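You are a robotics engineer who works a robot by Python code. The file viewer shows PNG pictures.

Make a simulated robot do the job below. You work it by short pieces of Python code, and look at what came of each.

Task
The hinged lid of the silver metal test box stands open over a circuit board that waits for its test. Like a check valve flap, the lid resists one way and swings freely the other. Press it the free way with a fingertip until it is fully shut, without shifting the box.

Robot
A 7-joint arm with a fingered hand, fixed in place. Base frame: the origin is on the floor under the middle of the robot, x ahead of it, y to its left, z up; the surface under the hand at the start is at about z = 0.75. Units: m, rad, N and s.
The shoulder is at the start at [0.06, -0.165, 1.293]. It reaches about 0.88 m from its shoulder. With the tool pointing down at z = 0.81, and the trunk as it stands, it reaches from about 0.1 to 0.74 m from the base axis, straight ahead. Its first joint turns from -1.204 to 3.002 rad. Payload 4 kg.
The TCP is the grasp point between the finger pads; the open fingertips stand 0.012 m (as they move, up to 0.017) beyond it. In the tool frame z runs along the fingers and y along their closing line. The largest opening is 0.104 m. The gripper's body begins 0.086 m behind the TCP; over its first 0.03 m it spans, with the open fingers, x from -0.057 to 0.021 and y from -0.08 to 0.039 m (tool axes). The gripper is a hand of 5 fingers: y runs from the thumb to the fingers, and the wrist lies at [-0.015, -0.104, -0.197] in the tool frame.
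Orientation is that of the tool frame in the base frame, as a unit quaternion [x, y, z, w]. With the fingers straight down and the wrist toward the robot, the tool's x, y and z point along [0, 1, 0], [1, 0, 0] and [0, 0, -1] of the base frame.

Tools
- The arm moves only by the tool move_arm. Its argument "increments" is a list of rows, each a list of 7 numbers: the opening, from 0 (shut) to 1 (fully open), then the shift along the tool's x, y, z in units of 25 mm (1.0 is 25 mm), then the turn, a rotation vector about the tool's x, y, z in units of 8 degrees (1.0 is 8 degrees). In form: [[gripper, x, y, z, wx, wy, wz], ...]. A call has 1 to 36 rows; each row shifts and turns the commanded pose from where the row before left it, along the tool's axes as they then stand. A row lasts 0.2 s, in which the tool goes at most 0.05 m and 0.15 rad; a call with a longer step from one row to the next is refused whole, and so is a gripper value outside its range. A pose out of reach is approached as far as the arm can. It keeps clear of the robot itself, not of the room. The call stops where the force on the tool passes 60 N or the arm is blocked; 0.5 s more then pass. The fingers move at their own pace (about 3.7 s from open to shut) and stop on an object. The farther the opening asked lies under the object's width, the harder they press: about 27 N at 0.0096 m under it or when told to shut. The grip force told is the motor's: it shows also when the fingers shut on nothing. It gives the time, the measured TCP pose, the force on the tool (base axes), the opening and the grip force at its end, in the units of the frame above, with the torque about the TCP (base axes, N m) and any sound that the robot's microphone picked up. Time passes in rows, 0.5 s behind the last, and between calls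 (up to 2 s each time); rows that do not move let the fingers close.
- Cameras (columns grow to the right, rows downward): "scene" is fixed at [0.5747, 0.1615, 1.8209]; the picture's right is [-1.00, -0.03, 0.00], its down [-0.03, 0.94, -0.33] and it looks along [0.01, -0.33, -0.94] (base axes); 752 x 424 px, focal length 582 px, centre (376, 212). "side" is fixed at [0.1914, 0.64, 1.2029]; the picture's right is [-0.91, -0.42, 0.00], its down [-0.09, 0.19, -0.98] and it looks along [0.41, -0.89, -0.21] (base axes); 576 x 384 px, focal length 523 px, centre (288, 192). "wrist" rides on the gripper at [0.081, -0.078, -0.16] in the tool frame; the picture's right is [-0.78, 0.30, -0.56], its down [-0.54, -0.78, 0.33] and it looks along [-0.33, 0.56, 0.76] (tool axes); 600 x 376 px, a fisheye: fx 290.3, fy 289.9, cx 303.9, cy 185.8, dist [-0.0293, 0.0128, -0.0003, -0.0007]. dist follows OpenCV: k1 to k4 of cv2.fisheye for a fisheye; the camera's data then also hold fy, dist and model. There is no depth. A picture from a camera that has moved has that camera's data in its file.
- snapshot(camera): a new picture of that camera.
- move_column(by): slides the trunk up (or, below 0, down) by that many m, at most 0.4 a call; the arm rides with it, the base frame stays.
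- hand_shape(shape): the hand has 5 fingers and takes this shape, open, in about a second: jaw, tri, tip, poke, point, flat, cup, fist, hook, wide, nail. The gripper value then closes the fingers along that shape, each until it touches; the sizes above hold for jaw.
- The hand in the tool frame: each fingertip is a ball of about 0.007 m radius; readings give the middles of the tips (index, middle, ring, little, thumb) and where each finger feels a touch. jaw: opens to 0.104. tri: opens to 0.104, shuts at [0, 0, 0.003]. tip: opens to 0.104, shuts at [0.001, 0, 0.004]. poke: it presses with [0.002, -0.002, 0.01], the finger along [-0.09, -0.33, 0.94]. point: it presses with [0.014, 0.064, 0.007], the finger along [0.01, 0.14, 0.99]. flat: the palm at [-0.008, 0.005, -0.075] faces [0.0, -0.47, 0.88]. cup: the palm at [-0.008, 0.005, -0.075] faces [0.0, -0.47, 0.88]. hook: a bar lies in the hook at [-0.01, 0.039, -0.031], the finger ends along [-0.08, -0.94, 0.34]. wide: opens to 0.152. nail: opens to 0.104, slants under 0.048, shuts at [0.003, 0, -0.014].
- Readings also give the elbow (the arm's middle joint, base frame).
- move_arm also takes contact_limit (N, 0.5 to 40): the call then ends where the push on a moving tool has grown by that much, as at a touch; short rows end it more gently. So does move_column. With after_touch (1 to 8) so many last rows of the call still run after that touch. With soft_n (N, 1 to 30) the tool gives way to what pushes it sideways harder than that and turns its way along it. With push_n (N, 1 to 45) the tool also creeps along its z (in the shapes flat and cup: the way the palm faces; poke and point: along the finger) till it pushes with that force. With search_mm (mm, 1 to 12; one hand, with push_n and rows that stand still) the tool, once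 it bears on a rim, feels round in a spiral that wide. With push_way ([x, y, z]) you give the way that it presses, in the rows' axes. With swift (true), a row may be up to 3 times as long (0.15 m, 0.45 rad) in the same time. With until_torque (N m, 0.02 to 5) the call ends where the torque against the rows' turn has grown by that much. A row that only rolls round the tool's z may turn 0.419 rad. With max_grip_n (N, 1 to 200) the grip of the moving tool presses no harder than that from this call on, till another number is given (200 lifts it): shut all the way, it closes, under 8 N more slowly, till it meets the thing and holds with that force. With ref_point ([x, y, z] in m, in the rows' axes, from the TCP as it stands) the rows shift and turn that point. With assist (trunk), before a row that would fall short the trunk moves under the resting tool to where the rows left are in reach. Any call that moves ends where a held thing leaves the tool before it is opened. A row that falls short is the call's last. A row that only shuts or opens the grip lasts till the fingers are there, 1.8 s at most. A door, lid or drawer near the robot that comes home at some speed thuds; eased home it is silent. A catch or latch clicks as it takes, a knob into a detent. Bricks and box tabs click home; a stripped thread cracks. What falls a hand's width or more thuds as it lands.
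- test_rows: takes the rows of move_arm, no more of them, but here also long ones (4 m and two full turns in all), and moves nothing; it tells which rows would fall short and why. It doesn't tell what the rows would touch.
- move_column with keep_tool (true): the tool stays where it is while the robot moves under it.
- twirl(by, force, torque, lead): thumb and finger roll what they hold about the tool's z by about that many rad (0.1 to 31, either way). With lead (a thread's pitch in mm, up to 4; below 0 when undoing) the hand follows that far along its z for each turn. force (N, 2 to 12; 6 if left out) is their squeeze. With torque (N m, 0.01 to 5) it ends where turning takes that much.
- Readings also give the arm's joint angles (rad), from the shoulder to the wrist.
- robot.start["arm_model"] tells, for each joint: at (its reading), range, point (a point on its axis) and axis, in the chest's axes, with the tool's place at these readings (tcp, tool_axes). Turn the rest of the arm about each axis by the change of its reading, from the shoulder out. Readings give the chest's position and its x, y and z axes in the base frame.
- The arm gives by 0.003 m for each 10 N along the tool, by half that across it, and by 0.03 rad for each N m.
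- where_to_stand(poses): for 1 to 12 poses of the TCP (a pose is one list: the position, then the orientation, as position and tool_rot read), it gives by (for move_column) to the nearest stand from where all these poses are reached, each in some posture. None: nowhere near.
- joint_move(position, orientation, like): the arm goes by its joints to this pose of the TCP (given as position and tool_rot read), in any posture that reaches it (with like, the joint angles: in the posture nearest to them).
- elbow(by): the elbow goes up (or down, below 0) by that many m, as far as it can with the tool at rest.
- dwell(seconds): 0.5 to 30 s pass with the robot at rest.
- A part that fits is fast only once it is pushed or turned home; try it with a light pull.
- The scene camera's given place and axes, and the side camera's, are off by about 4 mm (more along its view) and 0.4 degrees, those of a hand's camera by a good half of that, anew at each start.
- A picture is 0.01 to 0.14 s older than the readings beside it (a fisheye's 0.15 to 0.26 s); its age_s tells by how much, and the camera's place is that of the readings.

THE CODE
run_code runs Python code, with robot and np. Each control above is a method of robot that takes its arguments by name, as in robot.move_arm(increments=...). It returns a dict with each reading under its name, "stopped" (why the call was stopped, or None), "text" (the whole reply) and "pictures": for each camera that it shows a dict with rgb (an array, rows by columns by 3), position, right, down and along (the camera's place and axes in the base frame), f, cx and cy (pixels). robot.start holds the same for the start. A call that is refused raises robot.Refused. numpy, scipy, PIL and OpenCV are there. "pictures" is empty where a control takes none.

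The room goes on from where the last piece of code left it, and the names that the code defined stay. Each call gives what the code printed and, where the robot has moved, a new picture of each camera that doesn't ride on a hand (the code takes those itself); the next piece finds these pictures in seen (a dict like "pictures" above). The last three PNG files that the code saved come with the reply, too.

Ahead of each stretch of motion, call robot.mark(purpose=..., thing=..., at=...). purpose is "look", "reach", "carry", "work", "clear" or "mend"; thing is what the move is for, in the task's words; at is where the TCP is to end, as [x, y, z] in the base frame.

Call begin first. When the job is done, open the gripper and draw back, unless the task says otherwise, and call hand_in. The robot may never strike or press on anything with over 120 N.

Request:
begin()

```text
The code runs in /workdir/runs/start0.
t: 0.0
position: [0.6234, -0.0606, 1.202]
tool_rot: [0.707, 0.707, 0.0, -0.002]
wrist_force: [1.2, -0.4, 0.3]
torque: [0.0, -0.03, 0.0]
width: 0.1038
grasp_force: 0.0
shape: jaw
fingertips: [[0.0059, 0.0578, 0.0034], [-0.0108, 0.0587, 0.0033], [-0.0277, 0.059, 0.0003], [-0.0424, 0.0573, -0.0193], [-0.0002, -0.0585, 0.0022]]
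joint angles: [1.66, 0.588, -1.374, 1.655, -2.039, 1.487, -2.103]
elbow: [0.3504, -0.336, 1.3243]
trunk travel left (down, up): [-0.788, 0.122]
chest position: [0.004, -0.0032, 1.2931]
chest axes: [[1.0, 0.0002, -0.0031], [-0.0002, 1.0, 0.0021], [0.0031, -0.0021, 1.0]]
at 0 s; pictures: scene, side
```

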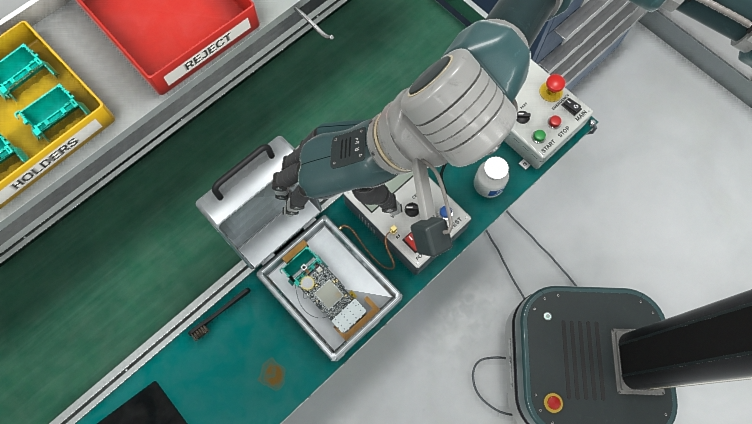

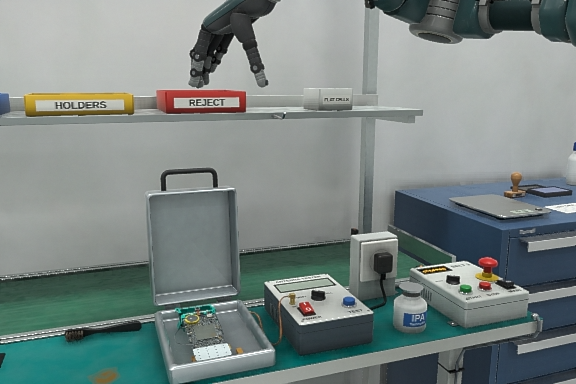

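```python
from PIL import Image
import cv2
print({k:v for k,v in robot.start.items() if k not in('pictures','text')})
P={}
for c in ['scene','side','wrist']:
    r=robot.snapshot(camera=c)
    P[c]=r['pictures'][c]
    print(c,{k:v for k,v in P[c].items() if k!='rgb'})
def crop(p,box,s,fn):
    im=Image.fromarray(p['rgb']).crop(box)
    im=im.resize((im.width*s,im.height*s),Image.BICUBIC); im.save(fn)
crop(P['scene'],(180,120,420,380),4,'a.png')
crop(P['side'],(120,150,300,384),5,'b.png')
crop(P['wrist'],(0,0,600,376),2,'c.png')
```

```text
{'stopped': None, 't': 0.0, 'position': [0.6234, -0.0606, 1.202], 'tool_rot': [0.707, 0.707, 0.0, -0.002], 'wrist_force': [1.2, -0.4, 0.3], 'torque': [0.0, -0.03, 0.0], 'width': 0.1038, 'grasp_force': 0.0, 'shape': 'jaw', 'fingertips': [[0.0059, 0.0578, 0.0034], [-0.0108, 0.0587, 0.0033], [-0.0277, 0.059, 0.0003], [-0.0424, 0.0573, -0.0193], [-0.0002, -0.0585, 0.0022]], 'joint angles': [1.66, 0.588, -1.374, 1.655, -2.039, 1.487, -2.103], 'elbow': [0.3504, -0.336, 1.3243], 'trunk travel left (down, up)': [-0.788, 0.122], 'chest position': [0.004, -0.0032, 1.2931], 'chest axes': [[1.0, 0.0002, -0.0031], [-0.0002, 1.0, 0.0021], [0.0031, -0.0021, 1.0]], 'arm_model': {'at': [1.66033, 0.5887, -1.3734, 1.65492, -2.03889, 1.4865, -2.10242], 'range': [[-1.15192, 2.96706], [-0.40143, 2.56563], [-2.56563, 2.56563], [0.03491, 2.51327], [-2.86234, 2.86234], [-2.00713, 2.00713], [-3.00197, 3.00197]], 'point': [[0.056, -0.0923, 0.0003], [0.056, -0.1623, 0.0004], [0.1405, -0.2189, 0.0084], [0.348, -0.3347, 0.0319], [0.4117, -0.2564, 0.0581], [0.5102, -0.0693, 0.1095], [0.5436, -0.0694, 0.0658]], 'axis': [[0.0, -1.0, 0.0021], [0.0925, -0.0021, -0.9957], [0.8281, -0.5552, 0.0781], [-0.1992, -0.1611, 0.9666], [0.4526, 0.8598, 0.2365], [-0.6858, 0.5052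, -0.5239], [0.606, -0.0022, -0.7954]], 'slides': [False, False, False, False, False, False, False], 'tcp': [0.6157, -0.0548, -0.0872], 'tool_axes': [[-0.0004, 1.0, -0.003], [1.0, 0.0004, 0.0053], [0.0053, -0.003, -1.0]]}}
scene {'position': array([0.5747, 0.1615, 1.8209]), 'right': array([-0.9995, -0.0319,  0.    ]), 'down': array([-0.0301,  0.943 , -0.3314]), 'along': array([ 0.0106, -0.3312, -0.9435]), 'f': 582.5, 'cx': 376.0, 'cy': 212.0, 'age_s': 0.087}
side {'position': array([0.1914, 0.64  , 1.2029]), 'right': array([-0.9068, -0.4216,  0.    ]), 'down': array([-0.0868,  0.1866, -0.9786]), 'along': array([ 0.4126, -0.8874, -0.2058]), 'f': 523.3, 'cx': 288.0, 'cy': 192.0, 'age_s': 0.037}
wrist {'position': array([0.5457, 0.02  , 1.3604]), 'right': array([ 0.2965, -0.7768,  0.5556]), 'down': array([-0.7762, -0.535 , -0.3337]), 'along': array([ 0.5564, -0.3322, -0.7615]), 'f': 290.3, 'cx': 303.9, 'cy': 185.8, 'fy': 289.9, 'dist': array([-0.0293,  0.0128, -0.0003, -0.0007]), 'model': 'fisheye', 'age_s': 0.202}
at 0 s; pictures: a.png, b.png, c.png
```

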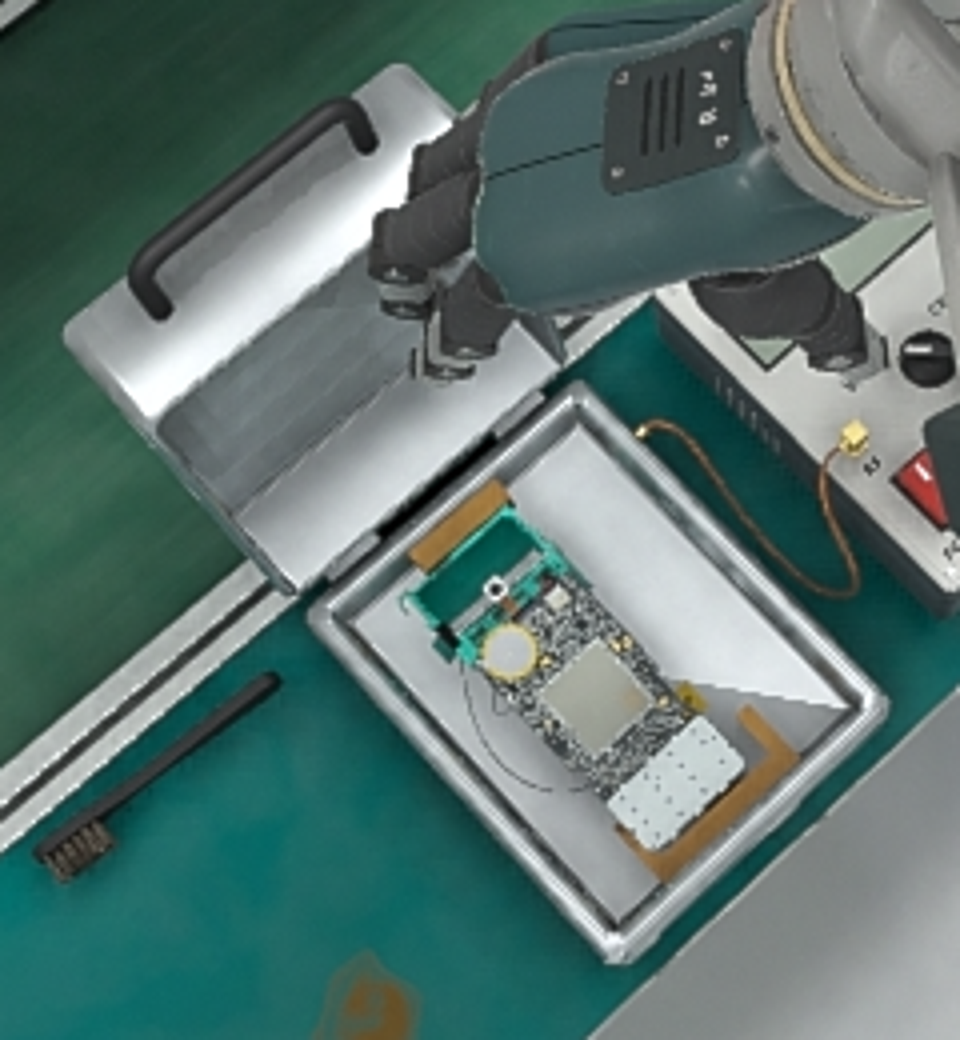

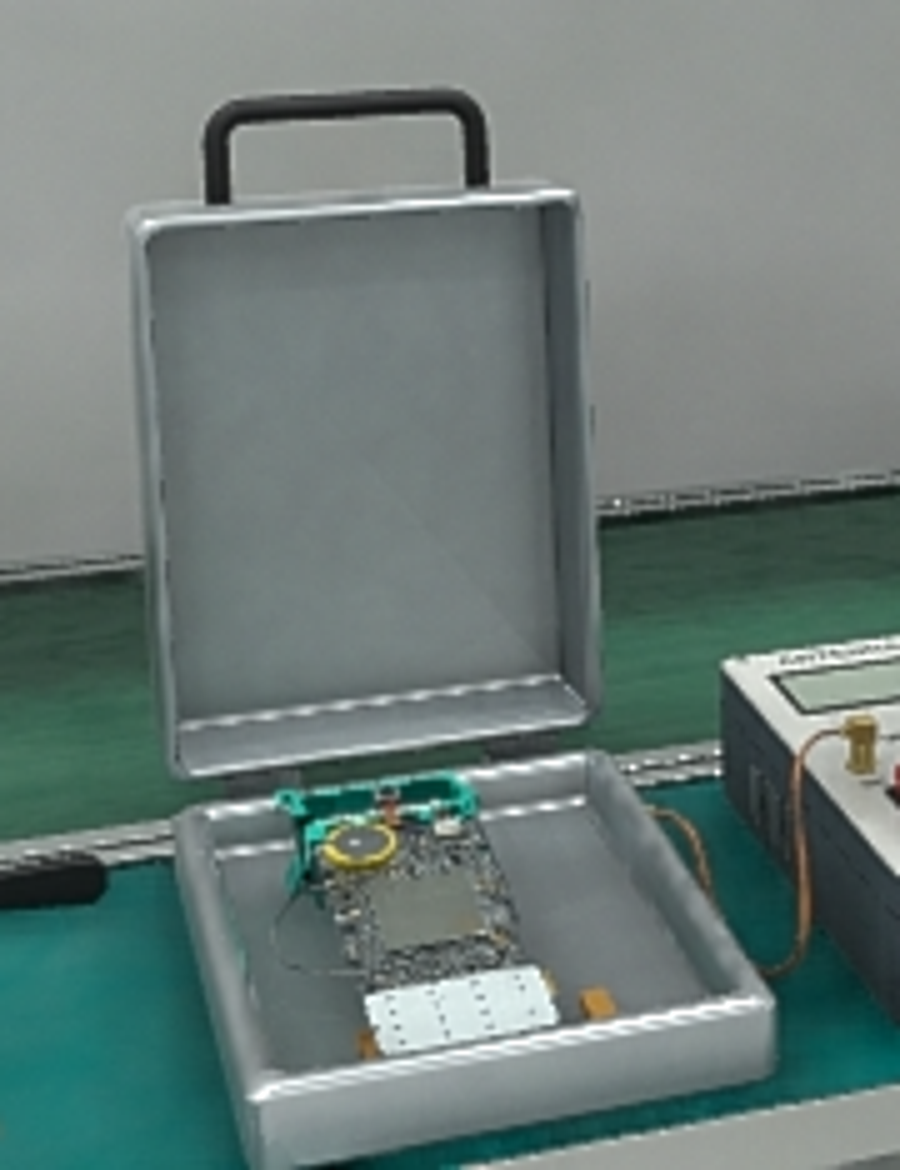

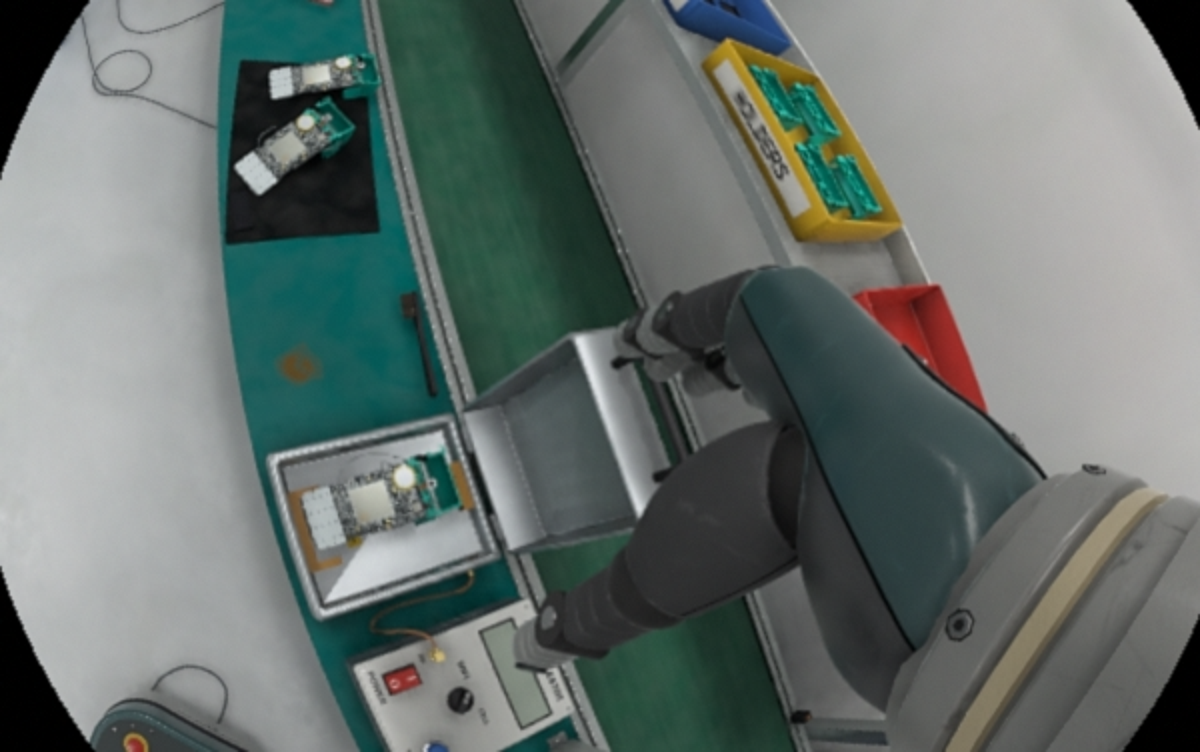

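```python
def ray(p,u,v):
    if p.get('model')=='fisheye':
        K=np.array([[p['f'],0,p['cx']],[0,p['fy'],p['cy']],[0,0,1]])
        x,y=cv2.fisheye.undistortPoints(np.array([[[u,v]]],float),K,np.array(p['dist']))[0,0]
    else:
        x=(u-p['cx'])/p['f'];y=(v-p['cy'])/p['f']
    d=p['along']+x*p['right']+y*p['down']
    return np.array(p['position']),d/np.linalg.norm(d)
def proj(p,X):
    X=np.atleast_2d(X)-p['position']
    c=np.stack([X@p['right'],X@p['down'],X@p['along']],1)
    if p.get('model')=='fisheye':
        K=np.array([[p['f'],0,p['cx']],[0,p['fy'],p['cy']],[0,0,1]])
        return cv2.fisheye.distortPoints((c[:,:2]/c[:,2:])[None],K,np.array(p['dist']))[0]
    return c[:,:2]/c[:,2:]*p['f']+[p['cx'],p['cy']]
def tri(rs):
    A=np.zeros((3,3));b=np.zeros(3)
    for o,d in rs:
        M=np.eye(3)-np.outer(d,d);A+=M;b+=M@o
    X=np.linalg.solve(A,b)
    return X,[round(float(np.linalg.norm(np.cross(X-o,d))),4) for o,d in rs]
sc=lambda u,v:ray(P['scene'],180+u/4,120+v/4)
sd=lambda u,v:ray(P['side'],120+u/5,150+v/5)
wr=lambda u,v:ray(P['wrist'],u/2,v/2)
pts={'FL':[sd(250,1095),sc(615,962),wr(268,455)],'FR':[sd(772,995),sc(888,705),wr(317,620)],
'BL':[sd(178,812),sc(308,612),wr(455,415)],'BR':[sd(605,752),sc(578,380),wr(500,555)],
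'lidrimTL':[sd(135,220),sc(150,425),wr(572,337)],'lidrimTR':[sd(578,195),wr(640,522)],
'lidrimBL':[sd(178,778),sc(295,595),wr(464,411)],'lidrimBR':[sd(595,722),sc(565,362),wr(508,552)],
'lidoutTL':[sd(126,212),sc(65,335)],'lidoutTR':[sd(545,181),sc(400,62)],
'hbL':[sd(217,203),sc(162,312),wr(618,362)],'hbR':[sd(478,186),sc(368,147),wr(660,475)],
'htL':[sd(222,112),sc(140,272)],'htR':[sd(470,100),sc(345,105)],
'inBL':[sd(180,728),sc(235,515),wr(503,403)]}
np.set_printoptions(precision=4,suppress=True)
T={}
for k,v in pts.items():
    T[k],e=tri(v);print(k,T[k],e)
```

```text
FL [0.6524 0.0708 0.7835] [0.0018, 0.0021, 0.0031]
FR [ 0.5355 -0.0444  0.7856] [0.0018, 0.0013, 0.0024]
BL [ 0.8001 -0.0798  0.7825] [0.0015, 0.0016, 0.0022]
BR [ 0.6839 -0.1932  0.7827] [0.0029, 0.001, 0.0039]
lidrimTL [ 0.8163 -0.0961  1.003 ] [0.0005, 0.0007, 0.0011]
lidrimTR [ 0.7023 -0.2093  1.0018] [0.0045, 0.0045]
lidrimBL [ 0.8044 -0.085   0.7933] [0.0022, 0.0016, 0.0027]
lidrimBR [ 0.6895 -0.1973  0.7926] [0.0019, 0.0019, 0.0036]
lidoutTL [ 0.8544 -0.1336  0.9958] [0.0014, 0.0014]
lidoutTR [ 0.7383 -0.2511  0.9964] [0.0008, 0.0008]
hbL [ 0.8185 -0.1417  1.0019] [0.0025, 0.0009, 0.0026]
hbR [ 0.7478 -0.2123  1.0015] [0.0031, 0.0011, 0.0036]
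htL [ 0.8163 -0.1449  1.0356] [0.0021, 0.0021]
htR [ 0.7493 -0.2139  1.0344] [0.0013, 0.0013]
inBL [ 0.8354 -0.1213  0.7944] [0.0045, 0.0017, 0.0048]
at 0 s; pictures: none, as the robot has not moved
```

```python
robot.mark(purpose="reach",thing="lid of the silver metal test box",at=[0.74,-0.23,0.99])
r=robot.hand_shape(shape="point")
print(r['text'])
Q={}
for c in ['scene','side','wrist']:
    Q[c]=robot.snapshot(camera=c)['pictures'][c]
crop(Q['scene'],(240,80,480,280),4,'a.png')
crop(Q['side'],(160,0,320,120),7,'b.png')
crop(Q['wrist'],(0,0,600,376),2,'c.png')
# shelf
print(tri([ray(P['scene'],331,38),ray(P['side'],283,114)]))
print(tri([ray(P['scene'],160,93),ray(P['side'],166,113)]),tri([ray(P['scene'],258,24),ray(P['side'],246,111)]))
```

```text
t: 1.6
position: [0.6235, -0.061, 1.2025]
tool_rot: [0.707, 0.707, 0.0, -0.002]
wrist_force: [0.1, 0.4, 0.1]
torque: [0.05, -0.01, 0.0]
width: 0.0
grasp_force: 0.0
shape: point
fingertips: [[0.0146, 0.0656, -0.0014], [-0.0105, -0.0079, -0.0523], [-0.0255, -0.0108, -0.0599], [-0.0384, -0.0106, -0.0616], [0.0176, 0.032, -0.0258]]
joint angles: [1.662, 0.588, -1.372, 1.653, -2.037, 1.487, -2.103]
elbow: [0.3528, -0.3363, 1.3212]
trunk travel left (down, up): [-0.788, 0.122]
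chest position: [0.0039, -0.0032, 1.2931]
chest axes: [[1.0, 0.0, -0.003], [0.0, 1.0, 0.0021], [0.003, -0.0021, 1.0]]
(array([ 0.6534, -0.3309,  1.1392]), [0.0006, 0.0006])
(array([ 0.8753, -0.2365,  1.1406]), [0.0005, 0.0005]) (array([ 0.7539, -0.3507,  1.1415]), [0.0022, 0.0022])
at 2 s; pictures: scene, side, a.png, b.png, c.png
```

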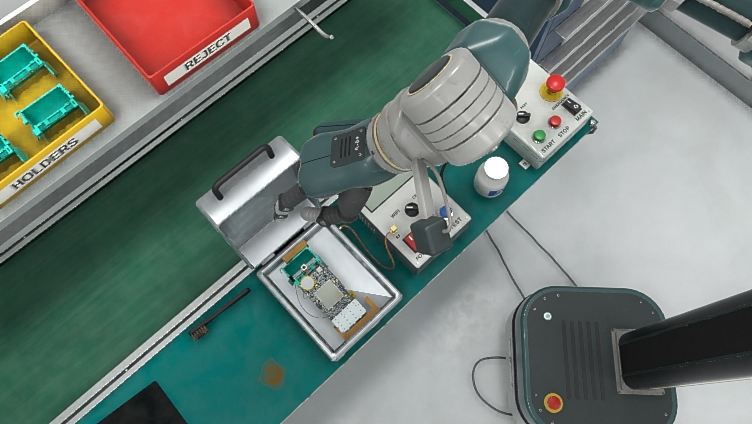

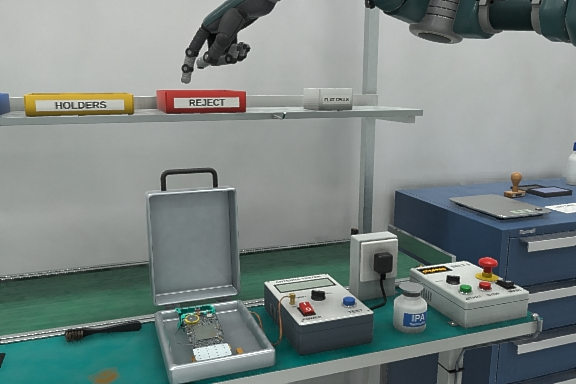

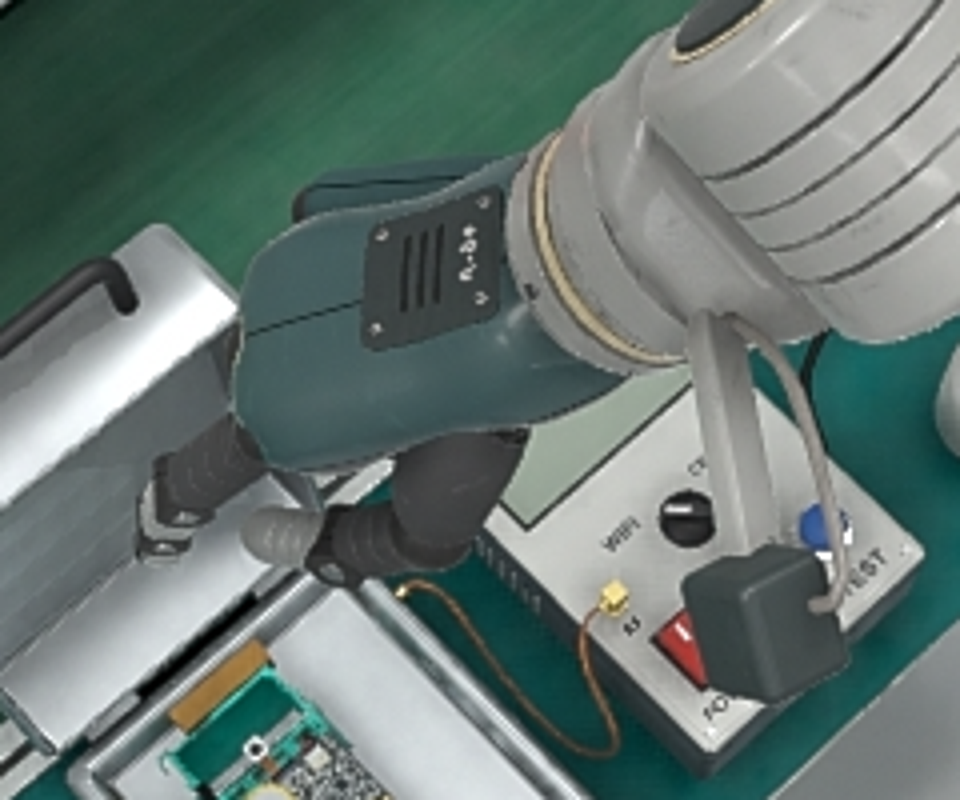

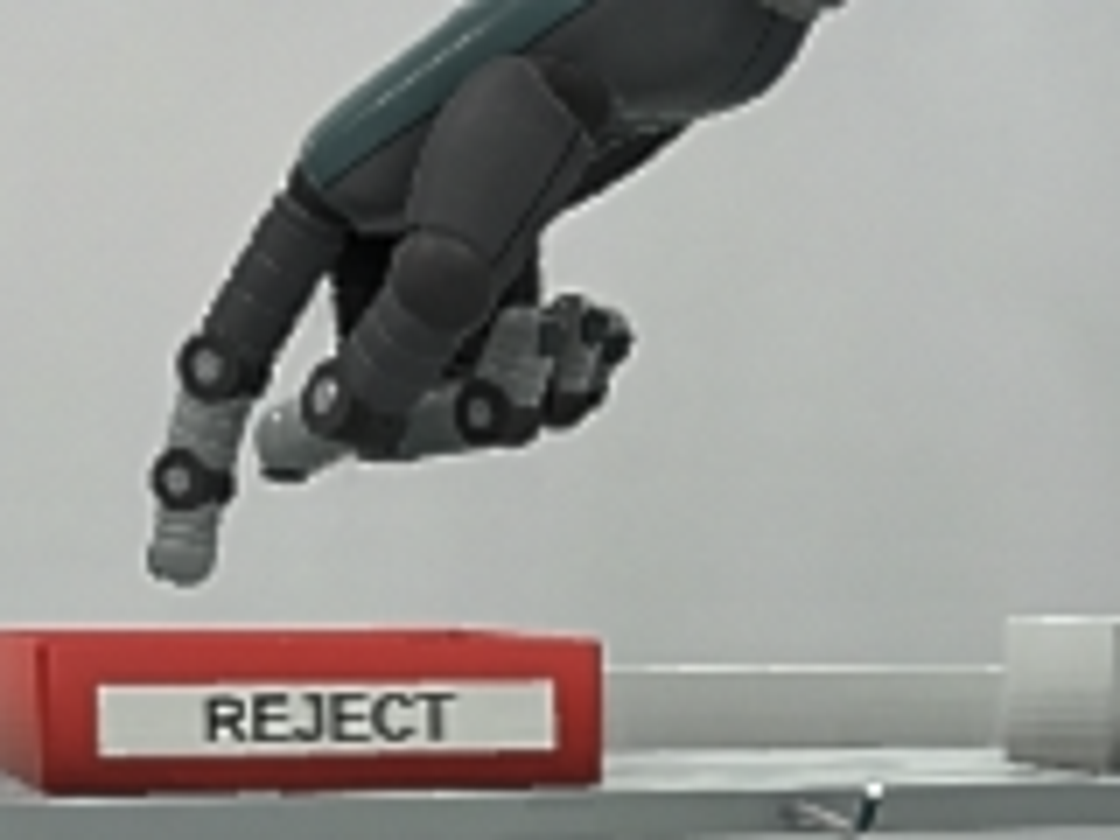

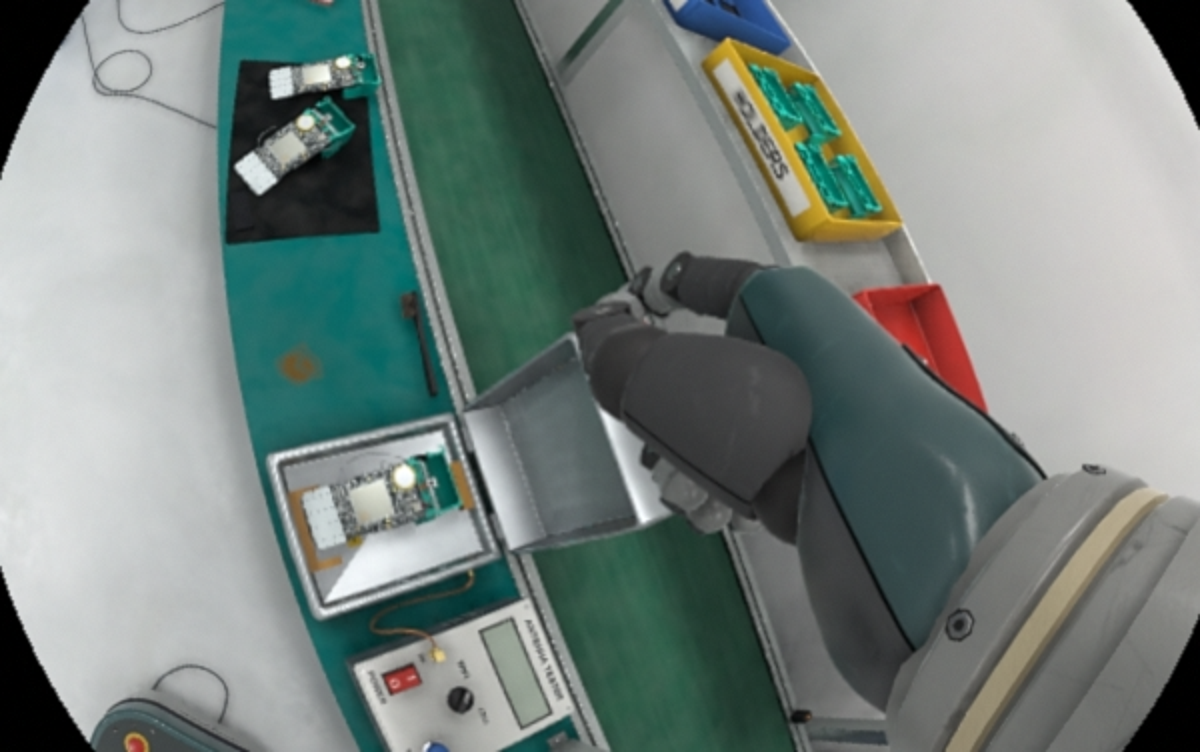

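```python
crop(Q['scene'],(200,0,400,120),6,'a.png')
crop(Q['side'],(220,80,440,140),6,'b.png')
crop(Q['wrist'],(340,290,460,376),8,'c.png')
U=(T['FL']+T['FR']-T['BL']-T['BR']);U[2]=0;U/=np.linalg.norm(U)
Z=np.array([0,0,1.]);W=np.cross(U,Z)
H=(T['BL']+T['BR']+T['lidrimBL']+T['lidrimBR'])/4
print(U,W,H)
B=np.stack([U,W,Z],1)
tob=lambda X:(np.asarray(X)-H)@B
for k in T: print(k,tob(T[k]))
def onz(r,z): o,d=r; return o+d*(z-o[2])/d[2]
for px in [(0,246),(100,176),(200,105),(340,6),(331,38),(298,10)]:
    print(px,[tob(onz(ray(Q['scene'],*px),z)) for z in (1.14,1.12)])
```

```text
[-0.7033  0.7109  0.    ] [ 0.7109  0.7033 -0.    ] [ 0.7445 -0.1388  0.7878]
FL [ 0.2138  0.0819 -0.0043]
FR [ 0.2142 -0.0822 -0.0021]
BL [ 0.0028  0.081  -0.0053]
BR [ 0.004  -0.0813 -0.0051]
lidrimTL [-0.0201  0.0811  0.2152]
lidrimTR [-0.0204 -0.0796  0.214 ]
lidrimBL [-0.0039  0.0804  0.0056]
lidrimBR [-0.0029 -0.0802  0.0048]
lidoutTL [-0.0735  0.0818  0.208 ]
lidoutTR [-0.0754 -0.0834  0.2086]
hbL [-0.0541  0.0505  0.2142]
hbR [-0.0546 -0.0493  0.2138]
htL [-0.0549  0.0468  0.2478]
htR [-0.0568 -0.0494  0.2466]
inBL [-0.0515  0.077   0.0066]
(0, 246) [array([-0.1208,  0.2922,  0.3522]), array([-0.1342,  0.2981,  0.3322])]
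(100, 176) [array([-0.1156,  0.1512,  0.3522]), array([-0.1287,  0.153 ,  0.3322])]
(200, 105) [array([-0.111 , -0.0035,  0.3522]), array([-0.1241, -0.0062,  0.3322])]
(340, 6) [array([-0.1034, -0.2449,  0.3522]), array([-0.1162, -0.2548,  0.3322])]
(331, 38) [array([-0.0719, -0.2001,  0.3522]), array([-0.0837, -0.2087,  0.3322])]
(298, 10) [array([-0.1386, -0.197 ,  0.3522]), array([-0.1525, -0.2054,  0.3322])]
at 2 s; pictures: a.png, b.png, c.png
```

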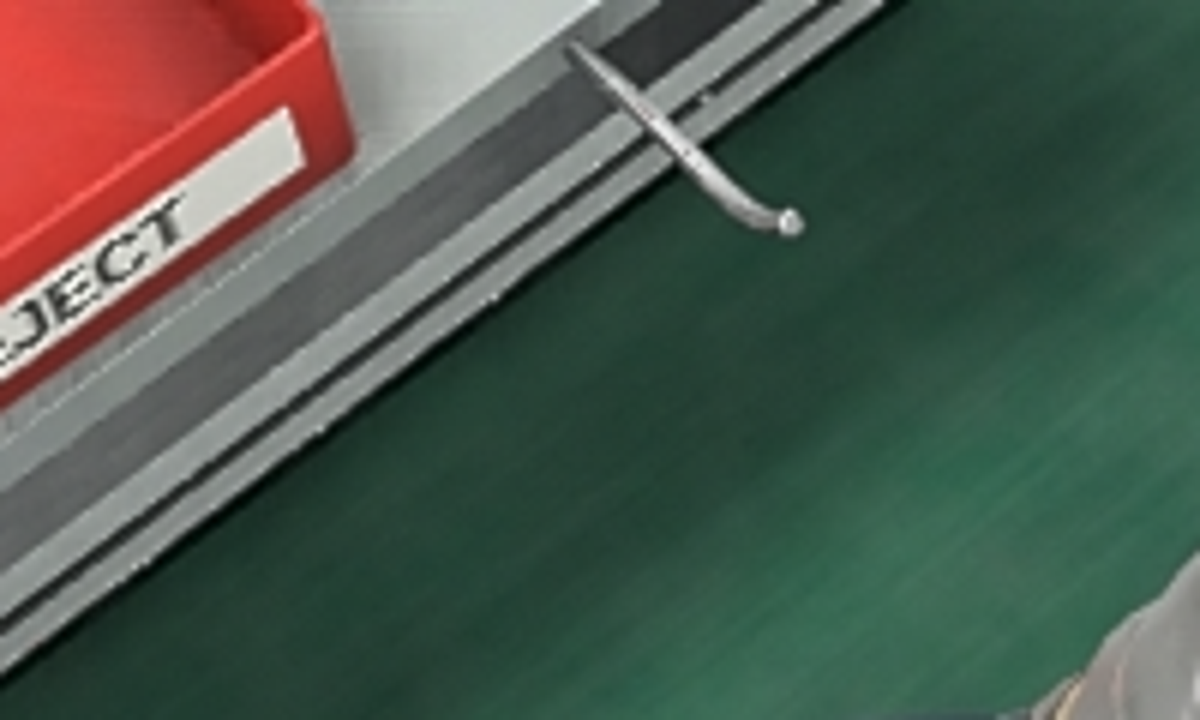

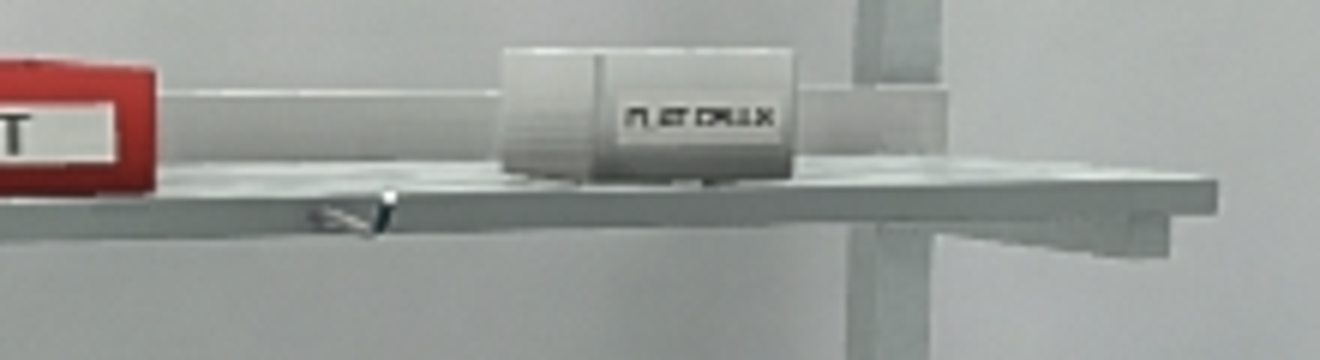

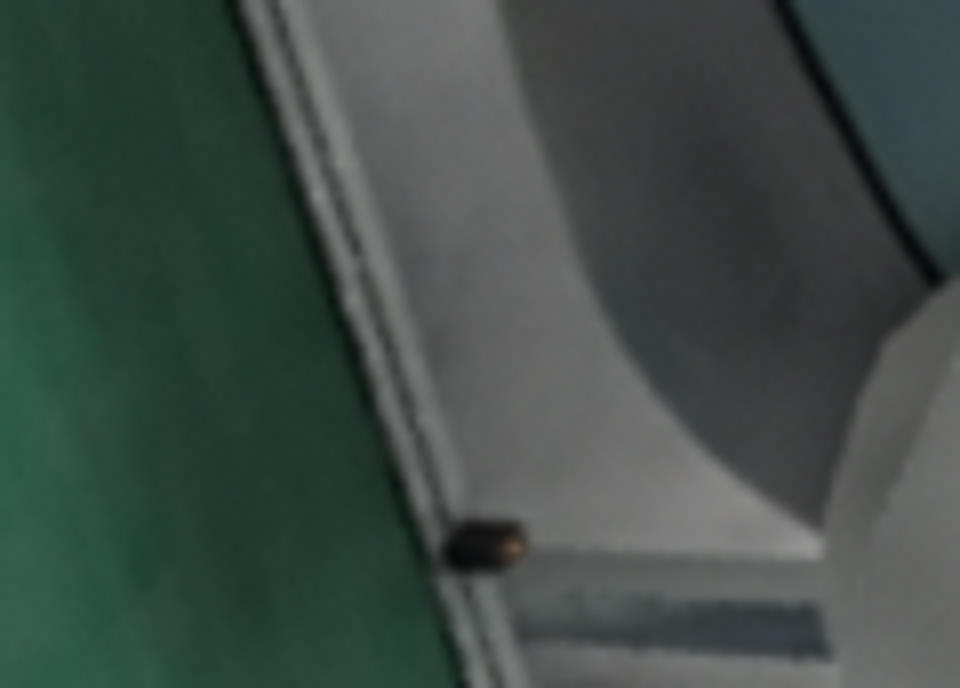

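```python
from scipy.spatial.transform import Rotation as Rot
from scipy.optimize import minimize, least_squares
cur=r
p0=np.array(r['position']);R0=Rot.from_quat(r['tool_rot']).as_matrix()
TIP=np.array(r['fingertips'][0])
for i in range(5):
    X=p0+R0@np.array(r['fingertips'][i])
    print(i,(proj(Q['side'],X)[0]-[160,0])*7,(proj(Q['scene'],X)[0]-[240,80])*4,proj(Q['wrist'],X)[0]*2)
off=(proj(Q['side'],p0+R0@TIP)[0]-[160,0])*7-[182,555]
def tl(u,v,x):
    o,d=ray(Q['side'],160+(u+off[0])/7,(v+off[1])/7);o=R0.T@(o-p0);d=R0.T@d
    return o+d*(x-o[0])/d[0]
for n,a in dict(dip=(192,480,.014),pip=(225,368,.013),mcp=(315,195,.010),ttip=(283,440,.0176),tipj=(345,400,.018),tmcp=(435,280,.014),tcmc=(510,110,.005),mpip=(385,425,-.011),mdip=(500,412,-.011),heel=(760,90,-.015)).items(): print(n,tl(*a))
print('shelf edge',tob(onz(ray(Q['scene'],300,0),1.14)),tob(onz(ray(Q['scene'],200,71),1.14)),tob(onz(ray(Q['scene'],200+570/6,45/6),1.13)))
crop(Q['side'],(200,0,576,80),3,'b.png')
crop(Q['scene'],(280,0,600,270),3,'a.png')
```

```text
0 [167.5559 569.7112] [159.2738 545.9473] [621.7685 309.3884]
1 [505.87   329.6067] [416.0698 400.4661] [725.8951 481.8799]
2 [551.6102 297.6968] [428.4381 336.6113] [780.3268 509.4076]
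3 [579.8657 293.8631] [429.7368 289.0284] [812.5666 525.8396]
4 [282.5985 453.9169] [268.3122 530.5139] [629.1276 347.607 ]
dip [ 0.014   0.0626 -0.0176]
pip [ 0.013   0.0533 -0.0414]
mcp [ 0.01    0.0304 -0.0771]
ttip [ 0.0176  0.0357 -0.0257]
tipj [ 0.018   0.0191 -0.0338]
tmcp [ 0.014  -0.0018 -0.0581]
tcmc [ 0.005  -0.0157 -0.0928]
mpip [-0.011   0.0279 -0.0297]
mdip [-0.011  -0.0019 -0.0319]
heel [-0.015  -0.0646 -0.0964]
shelf edge [-0.1498 -0.2101  0.3522] [-0.1528 -0.0351  0.3522] [-0.1518 -0.2008  0.3422]
at 2 s; pictures: b.png, a.png
```

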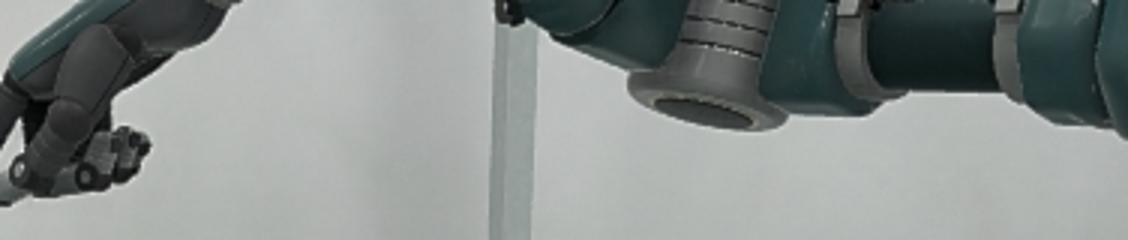

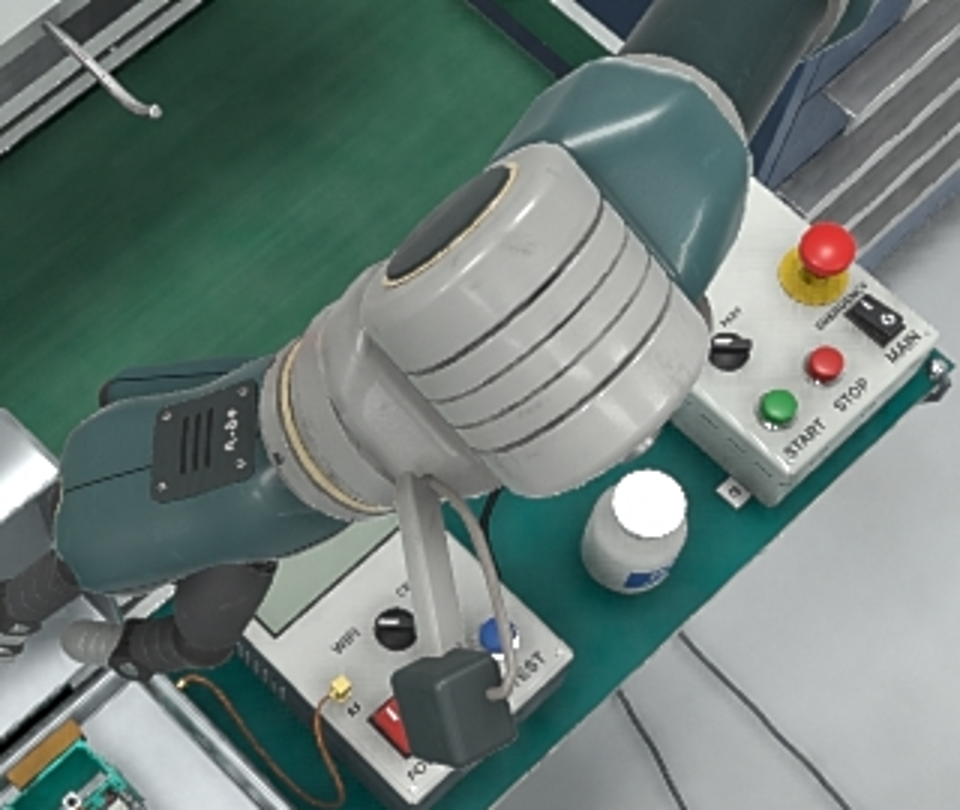

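```python
def seg(a,b,r0,r1=None,n=6):
    r1=r0 if r1 is None else r1
    return [np.r_[np.array(a)*(1-t)+np.array(b)*t,r0*(1-t)+r1*t] for t in np.linspace(0,1,n)]
IDX=np.array(seg([.0143,.063,-.018],[.0135,.054,-.042],.008,.009)+seg([.0135,.054,-.042],[.011,.031,-.078],.0095,.011))
oth=seg([.0176,.032,-.0258],[.018,.018,-.034],.008,.0095)+seg([.018,.018,-.034],[.014,-.002,-.058],.01,.012)+seg([.014,-.002,-.058],[.005,-.016,-.093],.014,.018)
for x,dz in((-.011,0),(-.028,-.004),(-.045,-.012)):
    oth+=seg([x,.03,-.078],[x,.029,-.031+dz],.011,.01)+seg([x,.029,-.031+dz],[x,-.002,-.033+dz],.01)+seg([x,-.002,-.033+dz],[x,-.009,-.053+dz],.009)
for x in(.005,-.018,-.04): oth+=seg([x,.02,-.085],[x*.7-.005,-.06,-.12],.019,.028)
oth+=seg([-.015,-.06,-.135],[-.015,-.104,-.197],.04,.06)+seg([.081,-.08,-.17],[.03,-.09,-.18],.028,.015)
OTH=np.array(oth)
HG=np.array([-.0044,0,-.0025]);LA=.218;LB=.053
def lid2box(a,w,b,th): return HG+np.array([a*np.cos(th)-b*np.sin(th),w,a*np.sin(th)+b*np.cos(th)])
frb=lambda x:H+B@x
def box2lid(X,th):
    X=X-HG;return np.stack([X[:,0]*np.cos(th)+X[:,2]*np.sin(th),X[:,1],-X[:,0]*np.sin(th)+X[:,2]*np.cos(th)],1)
def sdbox(X,lo,hi):
    lo=np.array(lo);hi=np.array(hi);q=np.abs(X-(lo+hi)/2)-(hi-lo)/2
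    return np.linalg.norm(np.maximum(q,0),axis=1)+np.minimum(q.max(1),0)
def sdseg(X,a,b,r):
    a=np.array(a);b=np.array(b);t=np.clip((X-a)@(b-a)/((b-a)@(b-a)),0,1)
    return np.linalg.norm(X-a-t[:,None]*(b-a),axis=1)-r
def dlid(Xb,th):
    L=box2lid(Xb,th)
    return np.min([sdbox(L,[.007,-.082,-.002],[LA,.082,LB]),sdseg(L,[.2535,-.05,.031],[.2535,.05,.031],.005),sdseg(L,[.2535,-.05,.031],[.21,-.05,.031],.005),sdseg(L,[.2535,.05,.031],[.21,.05,.031],.005)],0)
def droom(Xb):
    return np.min([sdbox(Xb,[-.4,-.7,.33],[-.148,.8,.40]),sdseg(Xb,[-.15,-.2,.342],[-.073,-.2,.345],.008),sdbox(Xb,[0,-.3,-.04],[.22,-.11,.06])],0)
SH=np.array([.06,-.165,1.293]);WR=np.array([-.015,-.104,-.197])
def ev(R,tip,th):
    p=tip-R@TIP
    I=tob(p+IDX[:,:3]@R.T);O=tob(p+OTH[:,:3]@R.T)
    w=p+R@WR
    return (dlid(I,th)-IDX[:,3]).min(),(dlid(O,th)-OTH[:,3]).min(),(droom(O)-OTH[:,3]).min(),np.linalg.norm(w-SH),w
def mk(yaw,pit,rol): return Rot.from_euler('z',yaw,degrees=True).as_matrix()@R0@Rot.from_euler('YX',[rol,pit],degrees=True).as_matrix()
th0=np.radians(95)
res=[]
for wc in(-.066,-.055,-.03,0):
  for d in(.018,):
    tip=frb(lid2box(LA-d,wc,LB+.007,th0));best=[]
    for yaw in range(-40,70,10):
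      for pit in range(-50,45,10):
        for rol in range(-10,65,5):
            e=ev(mk(yaw,pit,rol),tip,th0)
            s=min(e[0]/.003,e[1]/.012,e[2]/.035,(.66-e[3])/.03)
            best.append((s,yaw,pit,rol,np.array(e[:4]),tob(e[4])))
    best.sort(key=lambda x:-x[0])
    print(wc,d)
    for b in best[:6]:print('  ',round(b[0],2),b[1:])
```

```text
-0.066 0.018
   1.19 (20, -30, 55, array([0.0039, 0.0143, 0.0692, 0.6223]), array([-0.0579, -0.3243,  0.2162]))
   1.13 (10, -20, 60, array([0.0044, 0.0136, 0.0536, 0.6143]), array([-0.0547, -0.3224,  0.2291]))
   1.1 (20, -30, 60, array([0.0045, 0.0145, 0.0687, 0.627 ]), array([-0.0595, -0.3251,  0.2086]))
   1.1 (10, -20, 55, array([0.0037, 0.0132, 0.0529, 0.6077]), array([-0.0517, -0.3203,  0.2397]))
   1.06 (20, -30, 50, array([0.0032, 0.0141, 0.0708, 0.6173]), array([-0.0557, -0.3233,  0.2237]))
   1.05 (0, -10, 60, array([0.0044, 0.0126, 0.0394, 0.6046]), array([-0.0515, -0.3187,  0.2476]))
-0.055 0.018
   0.49 (-20, 20, 10, array([0.0019, 0.0059, 0.0177, 0.6069]), array([-0.0293, -0.1592,  0.4246]))
   0.42 (-10, 20, 5, array([0.0013, 0.0068, 0.018 , 0.6172]), array([-0.0363, -0.1499,  0.4299]))
   0.41 (-20, 30, 10, array([0.0045, 0.0063, 0.0194, 0.6476]), array([-0.0695, -0.1426,  0.4366]))
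   0.41 (30, -30, 40, array([0.0038, 0.0051, 0.0468, 0.6476]), array([-0.0942, -0.3111,  0.2378]))
   0.41 (30, -30, 35, array([0.0029, 0.0049, 0.0434, 0.6417]), array([-0.0901, -0.31  ,  0.2443]))
   0.4 (-30, 20, 15, array([0.002 , 0.0048, 0.0167, 0.5932]), array([-0.0173, -0.1678,  0.4174]))
-0.03 0.018
   -0.08 (10, 20, 10, array([ 0.0021, -0.0006,  0.0043,  0.6625]), array([-0.0884, -0.1464,  0.4246]))
   -0.18 (0, 20, 15, array([ 0.0032, -0.0022,  0.0078,  0.6511]), array([-0.0823, -0.1599,  0.4174]))
   -0.19 (-20, 30, 25, array([ 0.0062, -0.0019, -0.0067,  0.6568]), array([-0.0954, -0.1726,  0.4091]))
   -0.21 (30, 10, 5, array([-0.0006,  0.0033, -0.0068,  0.6579]), array([-0.0959, -0.1707,  0.4104]))
   -0.21 (0, 20, 20, array([ 0.0042,  0.0018, -0.0073,  0.6569]), array([-0.096 , -0.1735,  0.4086]))
   -0.22 (20, 10, 5, array([-0.0007,  0.0021, -0.0035,  0.637 ]), array([-0.0712, -0.171 ,  0.4104]))
0 0.018
   -0.4 (20, 10, 10, array([ 0.0007, -0.0048, -0.0001,  0.6638]), array([-0.0883, -0.1489,  0.4053]))
   -0.41 (-20, 30, 25, array([ 0.0062, -0.0048, -0.0067,  0.6724]), array([-0.0954, -0.1426,  0.4091]))
   -0.42 (0, 20, 20, array([ 0.0042, -0.0049, -0.0073,  0.6725]), array([-0.096 , -0.1435,  0.4086]))
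   -0.42 (10, 10, 20, array([ 0.0028, -0.005 , -0.0124,  0.6591]), array([-0.092 , -0.1683,  0.3902]))
   -0.44 (-20, 30, 30, array([ 0.0068, -0.0027, -0.0153,  0.6721]), array([-0.1033, -0.1593,  0.3966]))
   -0.46 (30, 10, 5, array([-0.0006, -0.0008, -0.0068,  0.6737]), array([-0.0959, -0.1407,  0.4104]))
at 2 s; pictures: none, as the robot has not moved
```

```python
ob=onz(ray(Q['side'],362,306),.75);print('outlet',tob(ob),tob(onz(ray(Q['side'],396,300),.75)))
o,d=ray(Q['side'],360,236);print(o+d*np.linalg.norm((ob-o)[:2])/np.linalg.norm(d[:2]))
wc=-.066;AC=LA-.024
tip=frb(lid2box(AC,wc,LB+.007,th0));best=[]
for yaw in range(-10,45,5):
  for pit in range(-45,10,5):
    for rol in range(30,80,5):
        R=mk(yaw,pit,rol);e=ev(R,tip,th0)
        s=min(e[0]/.0035,e[1]/.012,e[2]/.045,(.66-e[3])/.03)
        best.append((s,yaw,pit,rol,np.array(e[:4]),tob(e[4]),round(np.degrees(Rot.from_matrix(R0.T@R).magnitude()))))
best.sort(key=lambda x:-x[0])
for b in best[:12]:print('  ',round(b[0],2),b[1:])
```

```text
outlet [ 0.0444 -0.3305 -0.0378] [ 0.0416 -0.4127 -0.0378]
[ 0.4863 -0.3374  0.9001]
   1.17 (15, -25, 60, array([0.0044, 0.0141, 0.0645, 0.6227]), array([-0.0564, -0.3239,  0.2131]), 63)
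   1.17 (10, -20, 65, array([0.0049, 0.014 , 0.0595, 0.6231]), array([-0.0564, -0.324 ,  0.2122]), 67)
   1.16 (-10, 0, 75, array([0.0058, 0.014 , 0.0542, 0.6251]), array([-0.0564, -0.3245,  0.2075]), 76)
   1.15 (0, -10, 70, array([0.0054, 0.0138, 0.0531, 0.6221]), array([-0.056 , -0.3238,  0.2136]), 71)
   1.15 (5, -15, 70, array([0.0054, 0.0141, 0.0583, 0.6255]), array([-0.0569, -0.3245,  0.2075]), 71)
   1.14 (5, -15, 65, array([0.0049, 0.0136, 0.0529, 0.6185]), array([-0.055 , -0.3229,  0.2202]), 66)
   1.13 (10, -20, 60, array([0.0044, 0.0136, 0.0568, 0.6166]), array([-0.0542, -0.3224,  0.2231]), 62)
   1.13 (20, -35, 70, array([0.0042, 0.0136, 0.0681, 0.6252]), array([-0.0391, -0.3231,  0.1798]), 74)
   1.13 (15, -30, 75, array([0.0045, 0.0136, 0.0671, 0.6243]), array([-0.0375, -0.3228,  0.1793]), 77)
   1.12 (10, -25, 75, array([0.0045, 0.0134, 0.0719, 0.6209]), array([-0.0367, -0.3228,  0.1846]), 77)
   1.11 (15, -30, 70, array([0.0042, 0.0134, 0.0745, 0.6204]), array([-0.0377, -0.3229,  0.1871]), 73)
   1.11 (5, -20, 75, array([0.0045, 0.0133, 0.0733, 0.6177]), array([-0.036 , -0.3226,  0.1898]), 77)
at 2 s; pictures: none, as the robot has not moved
```

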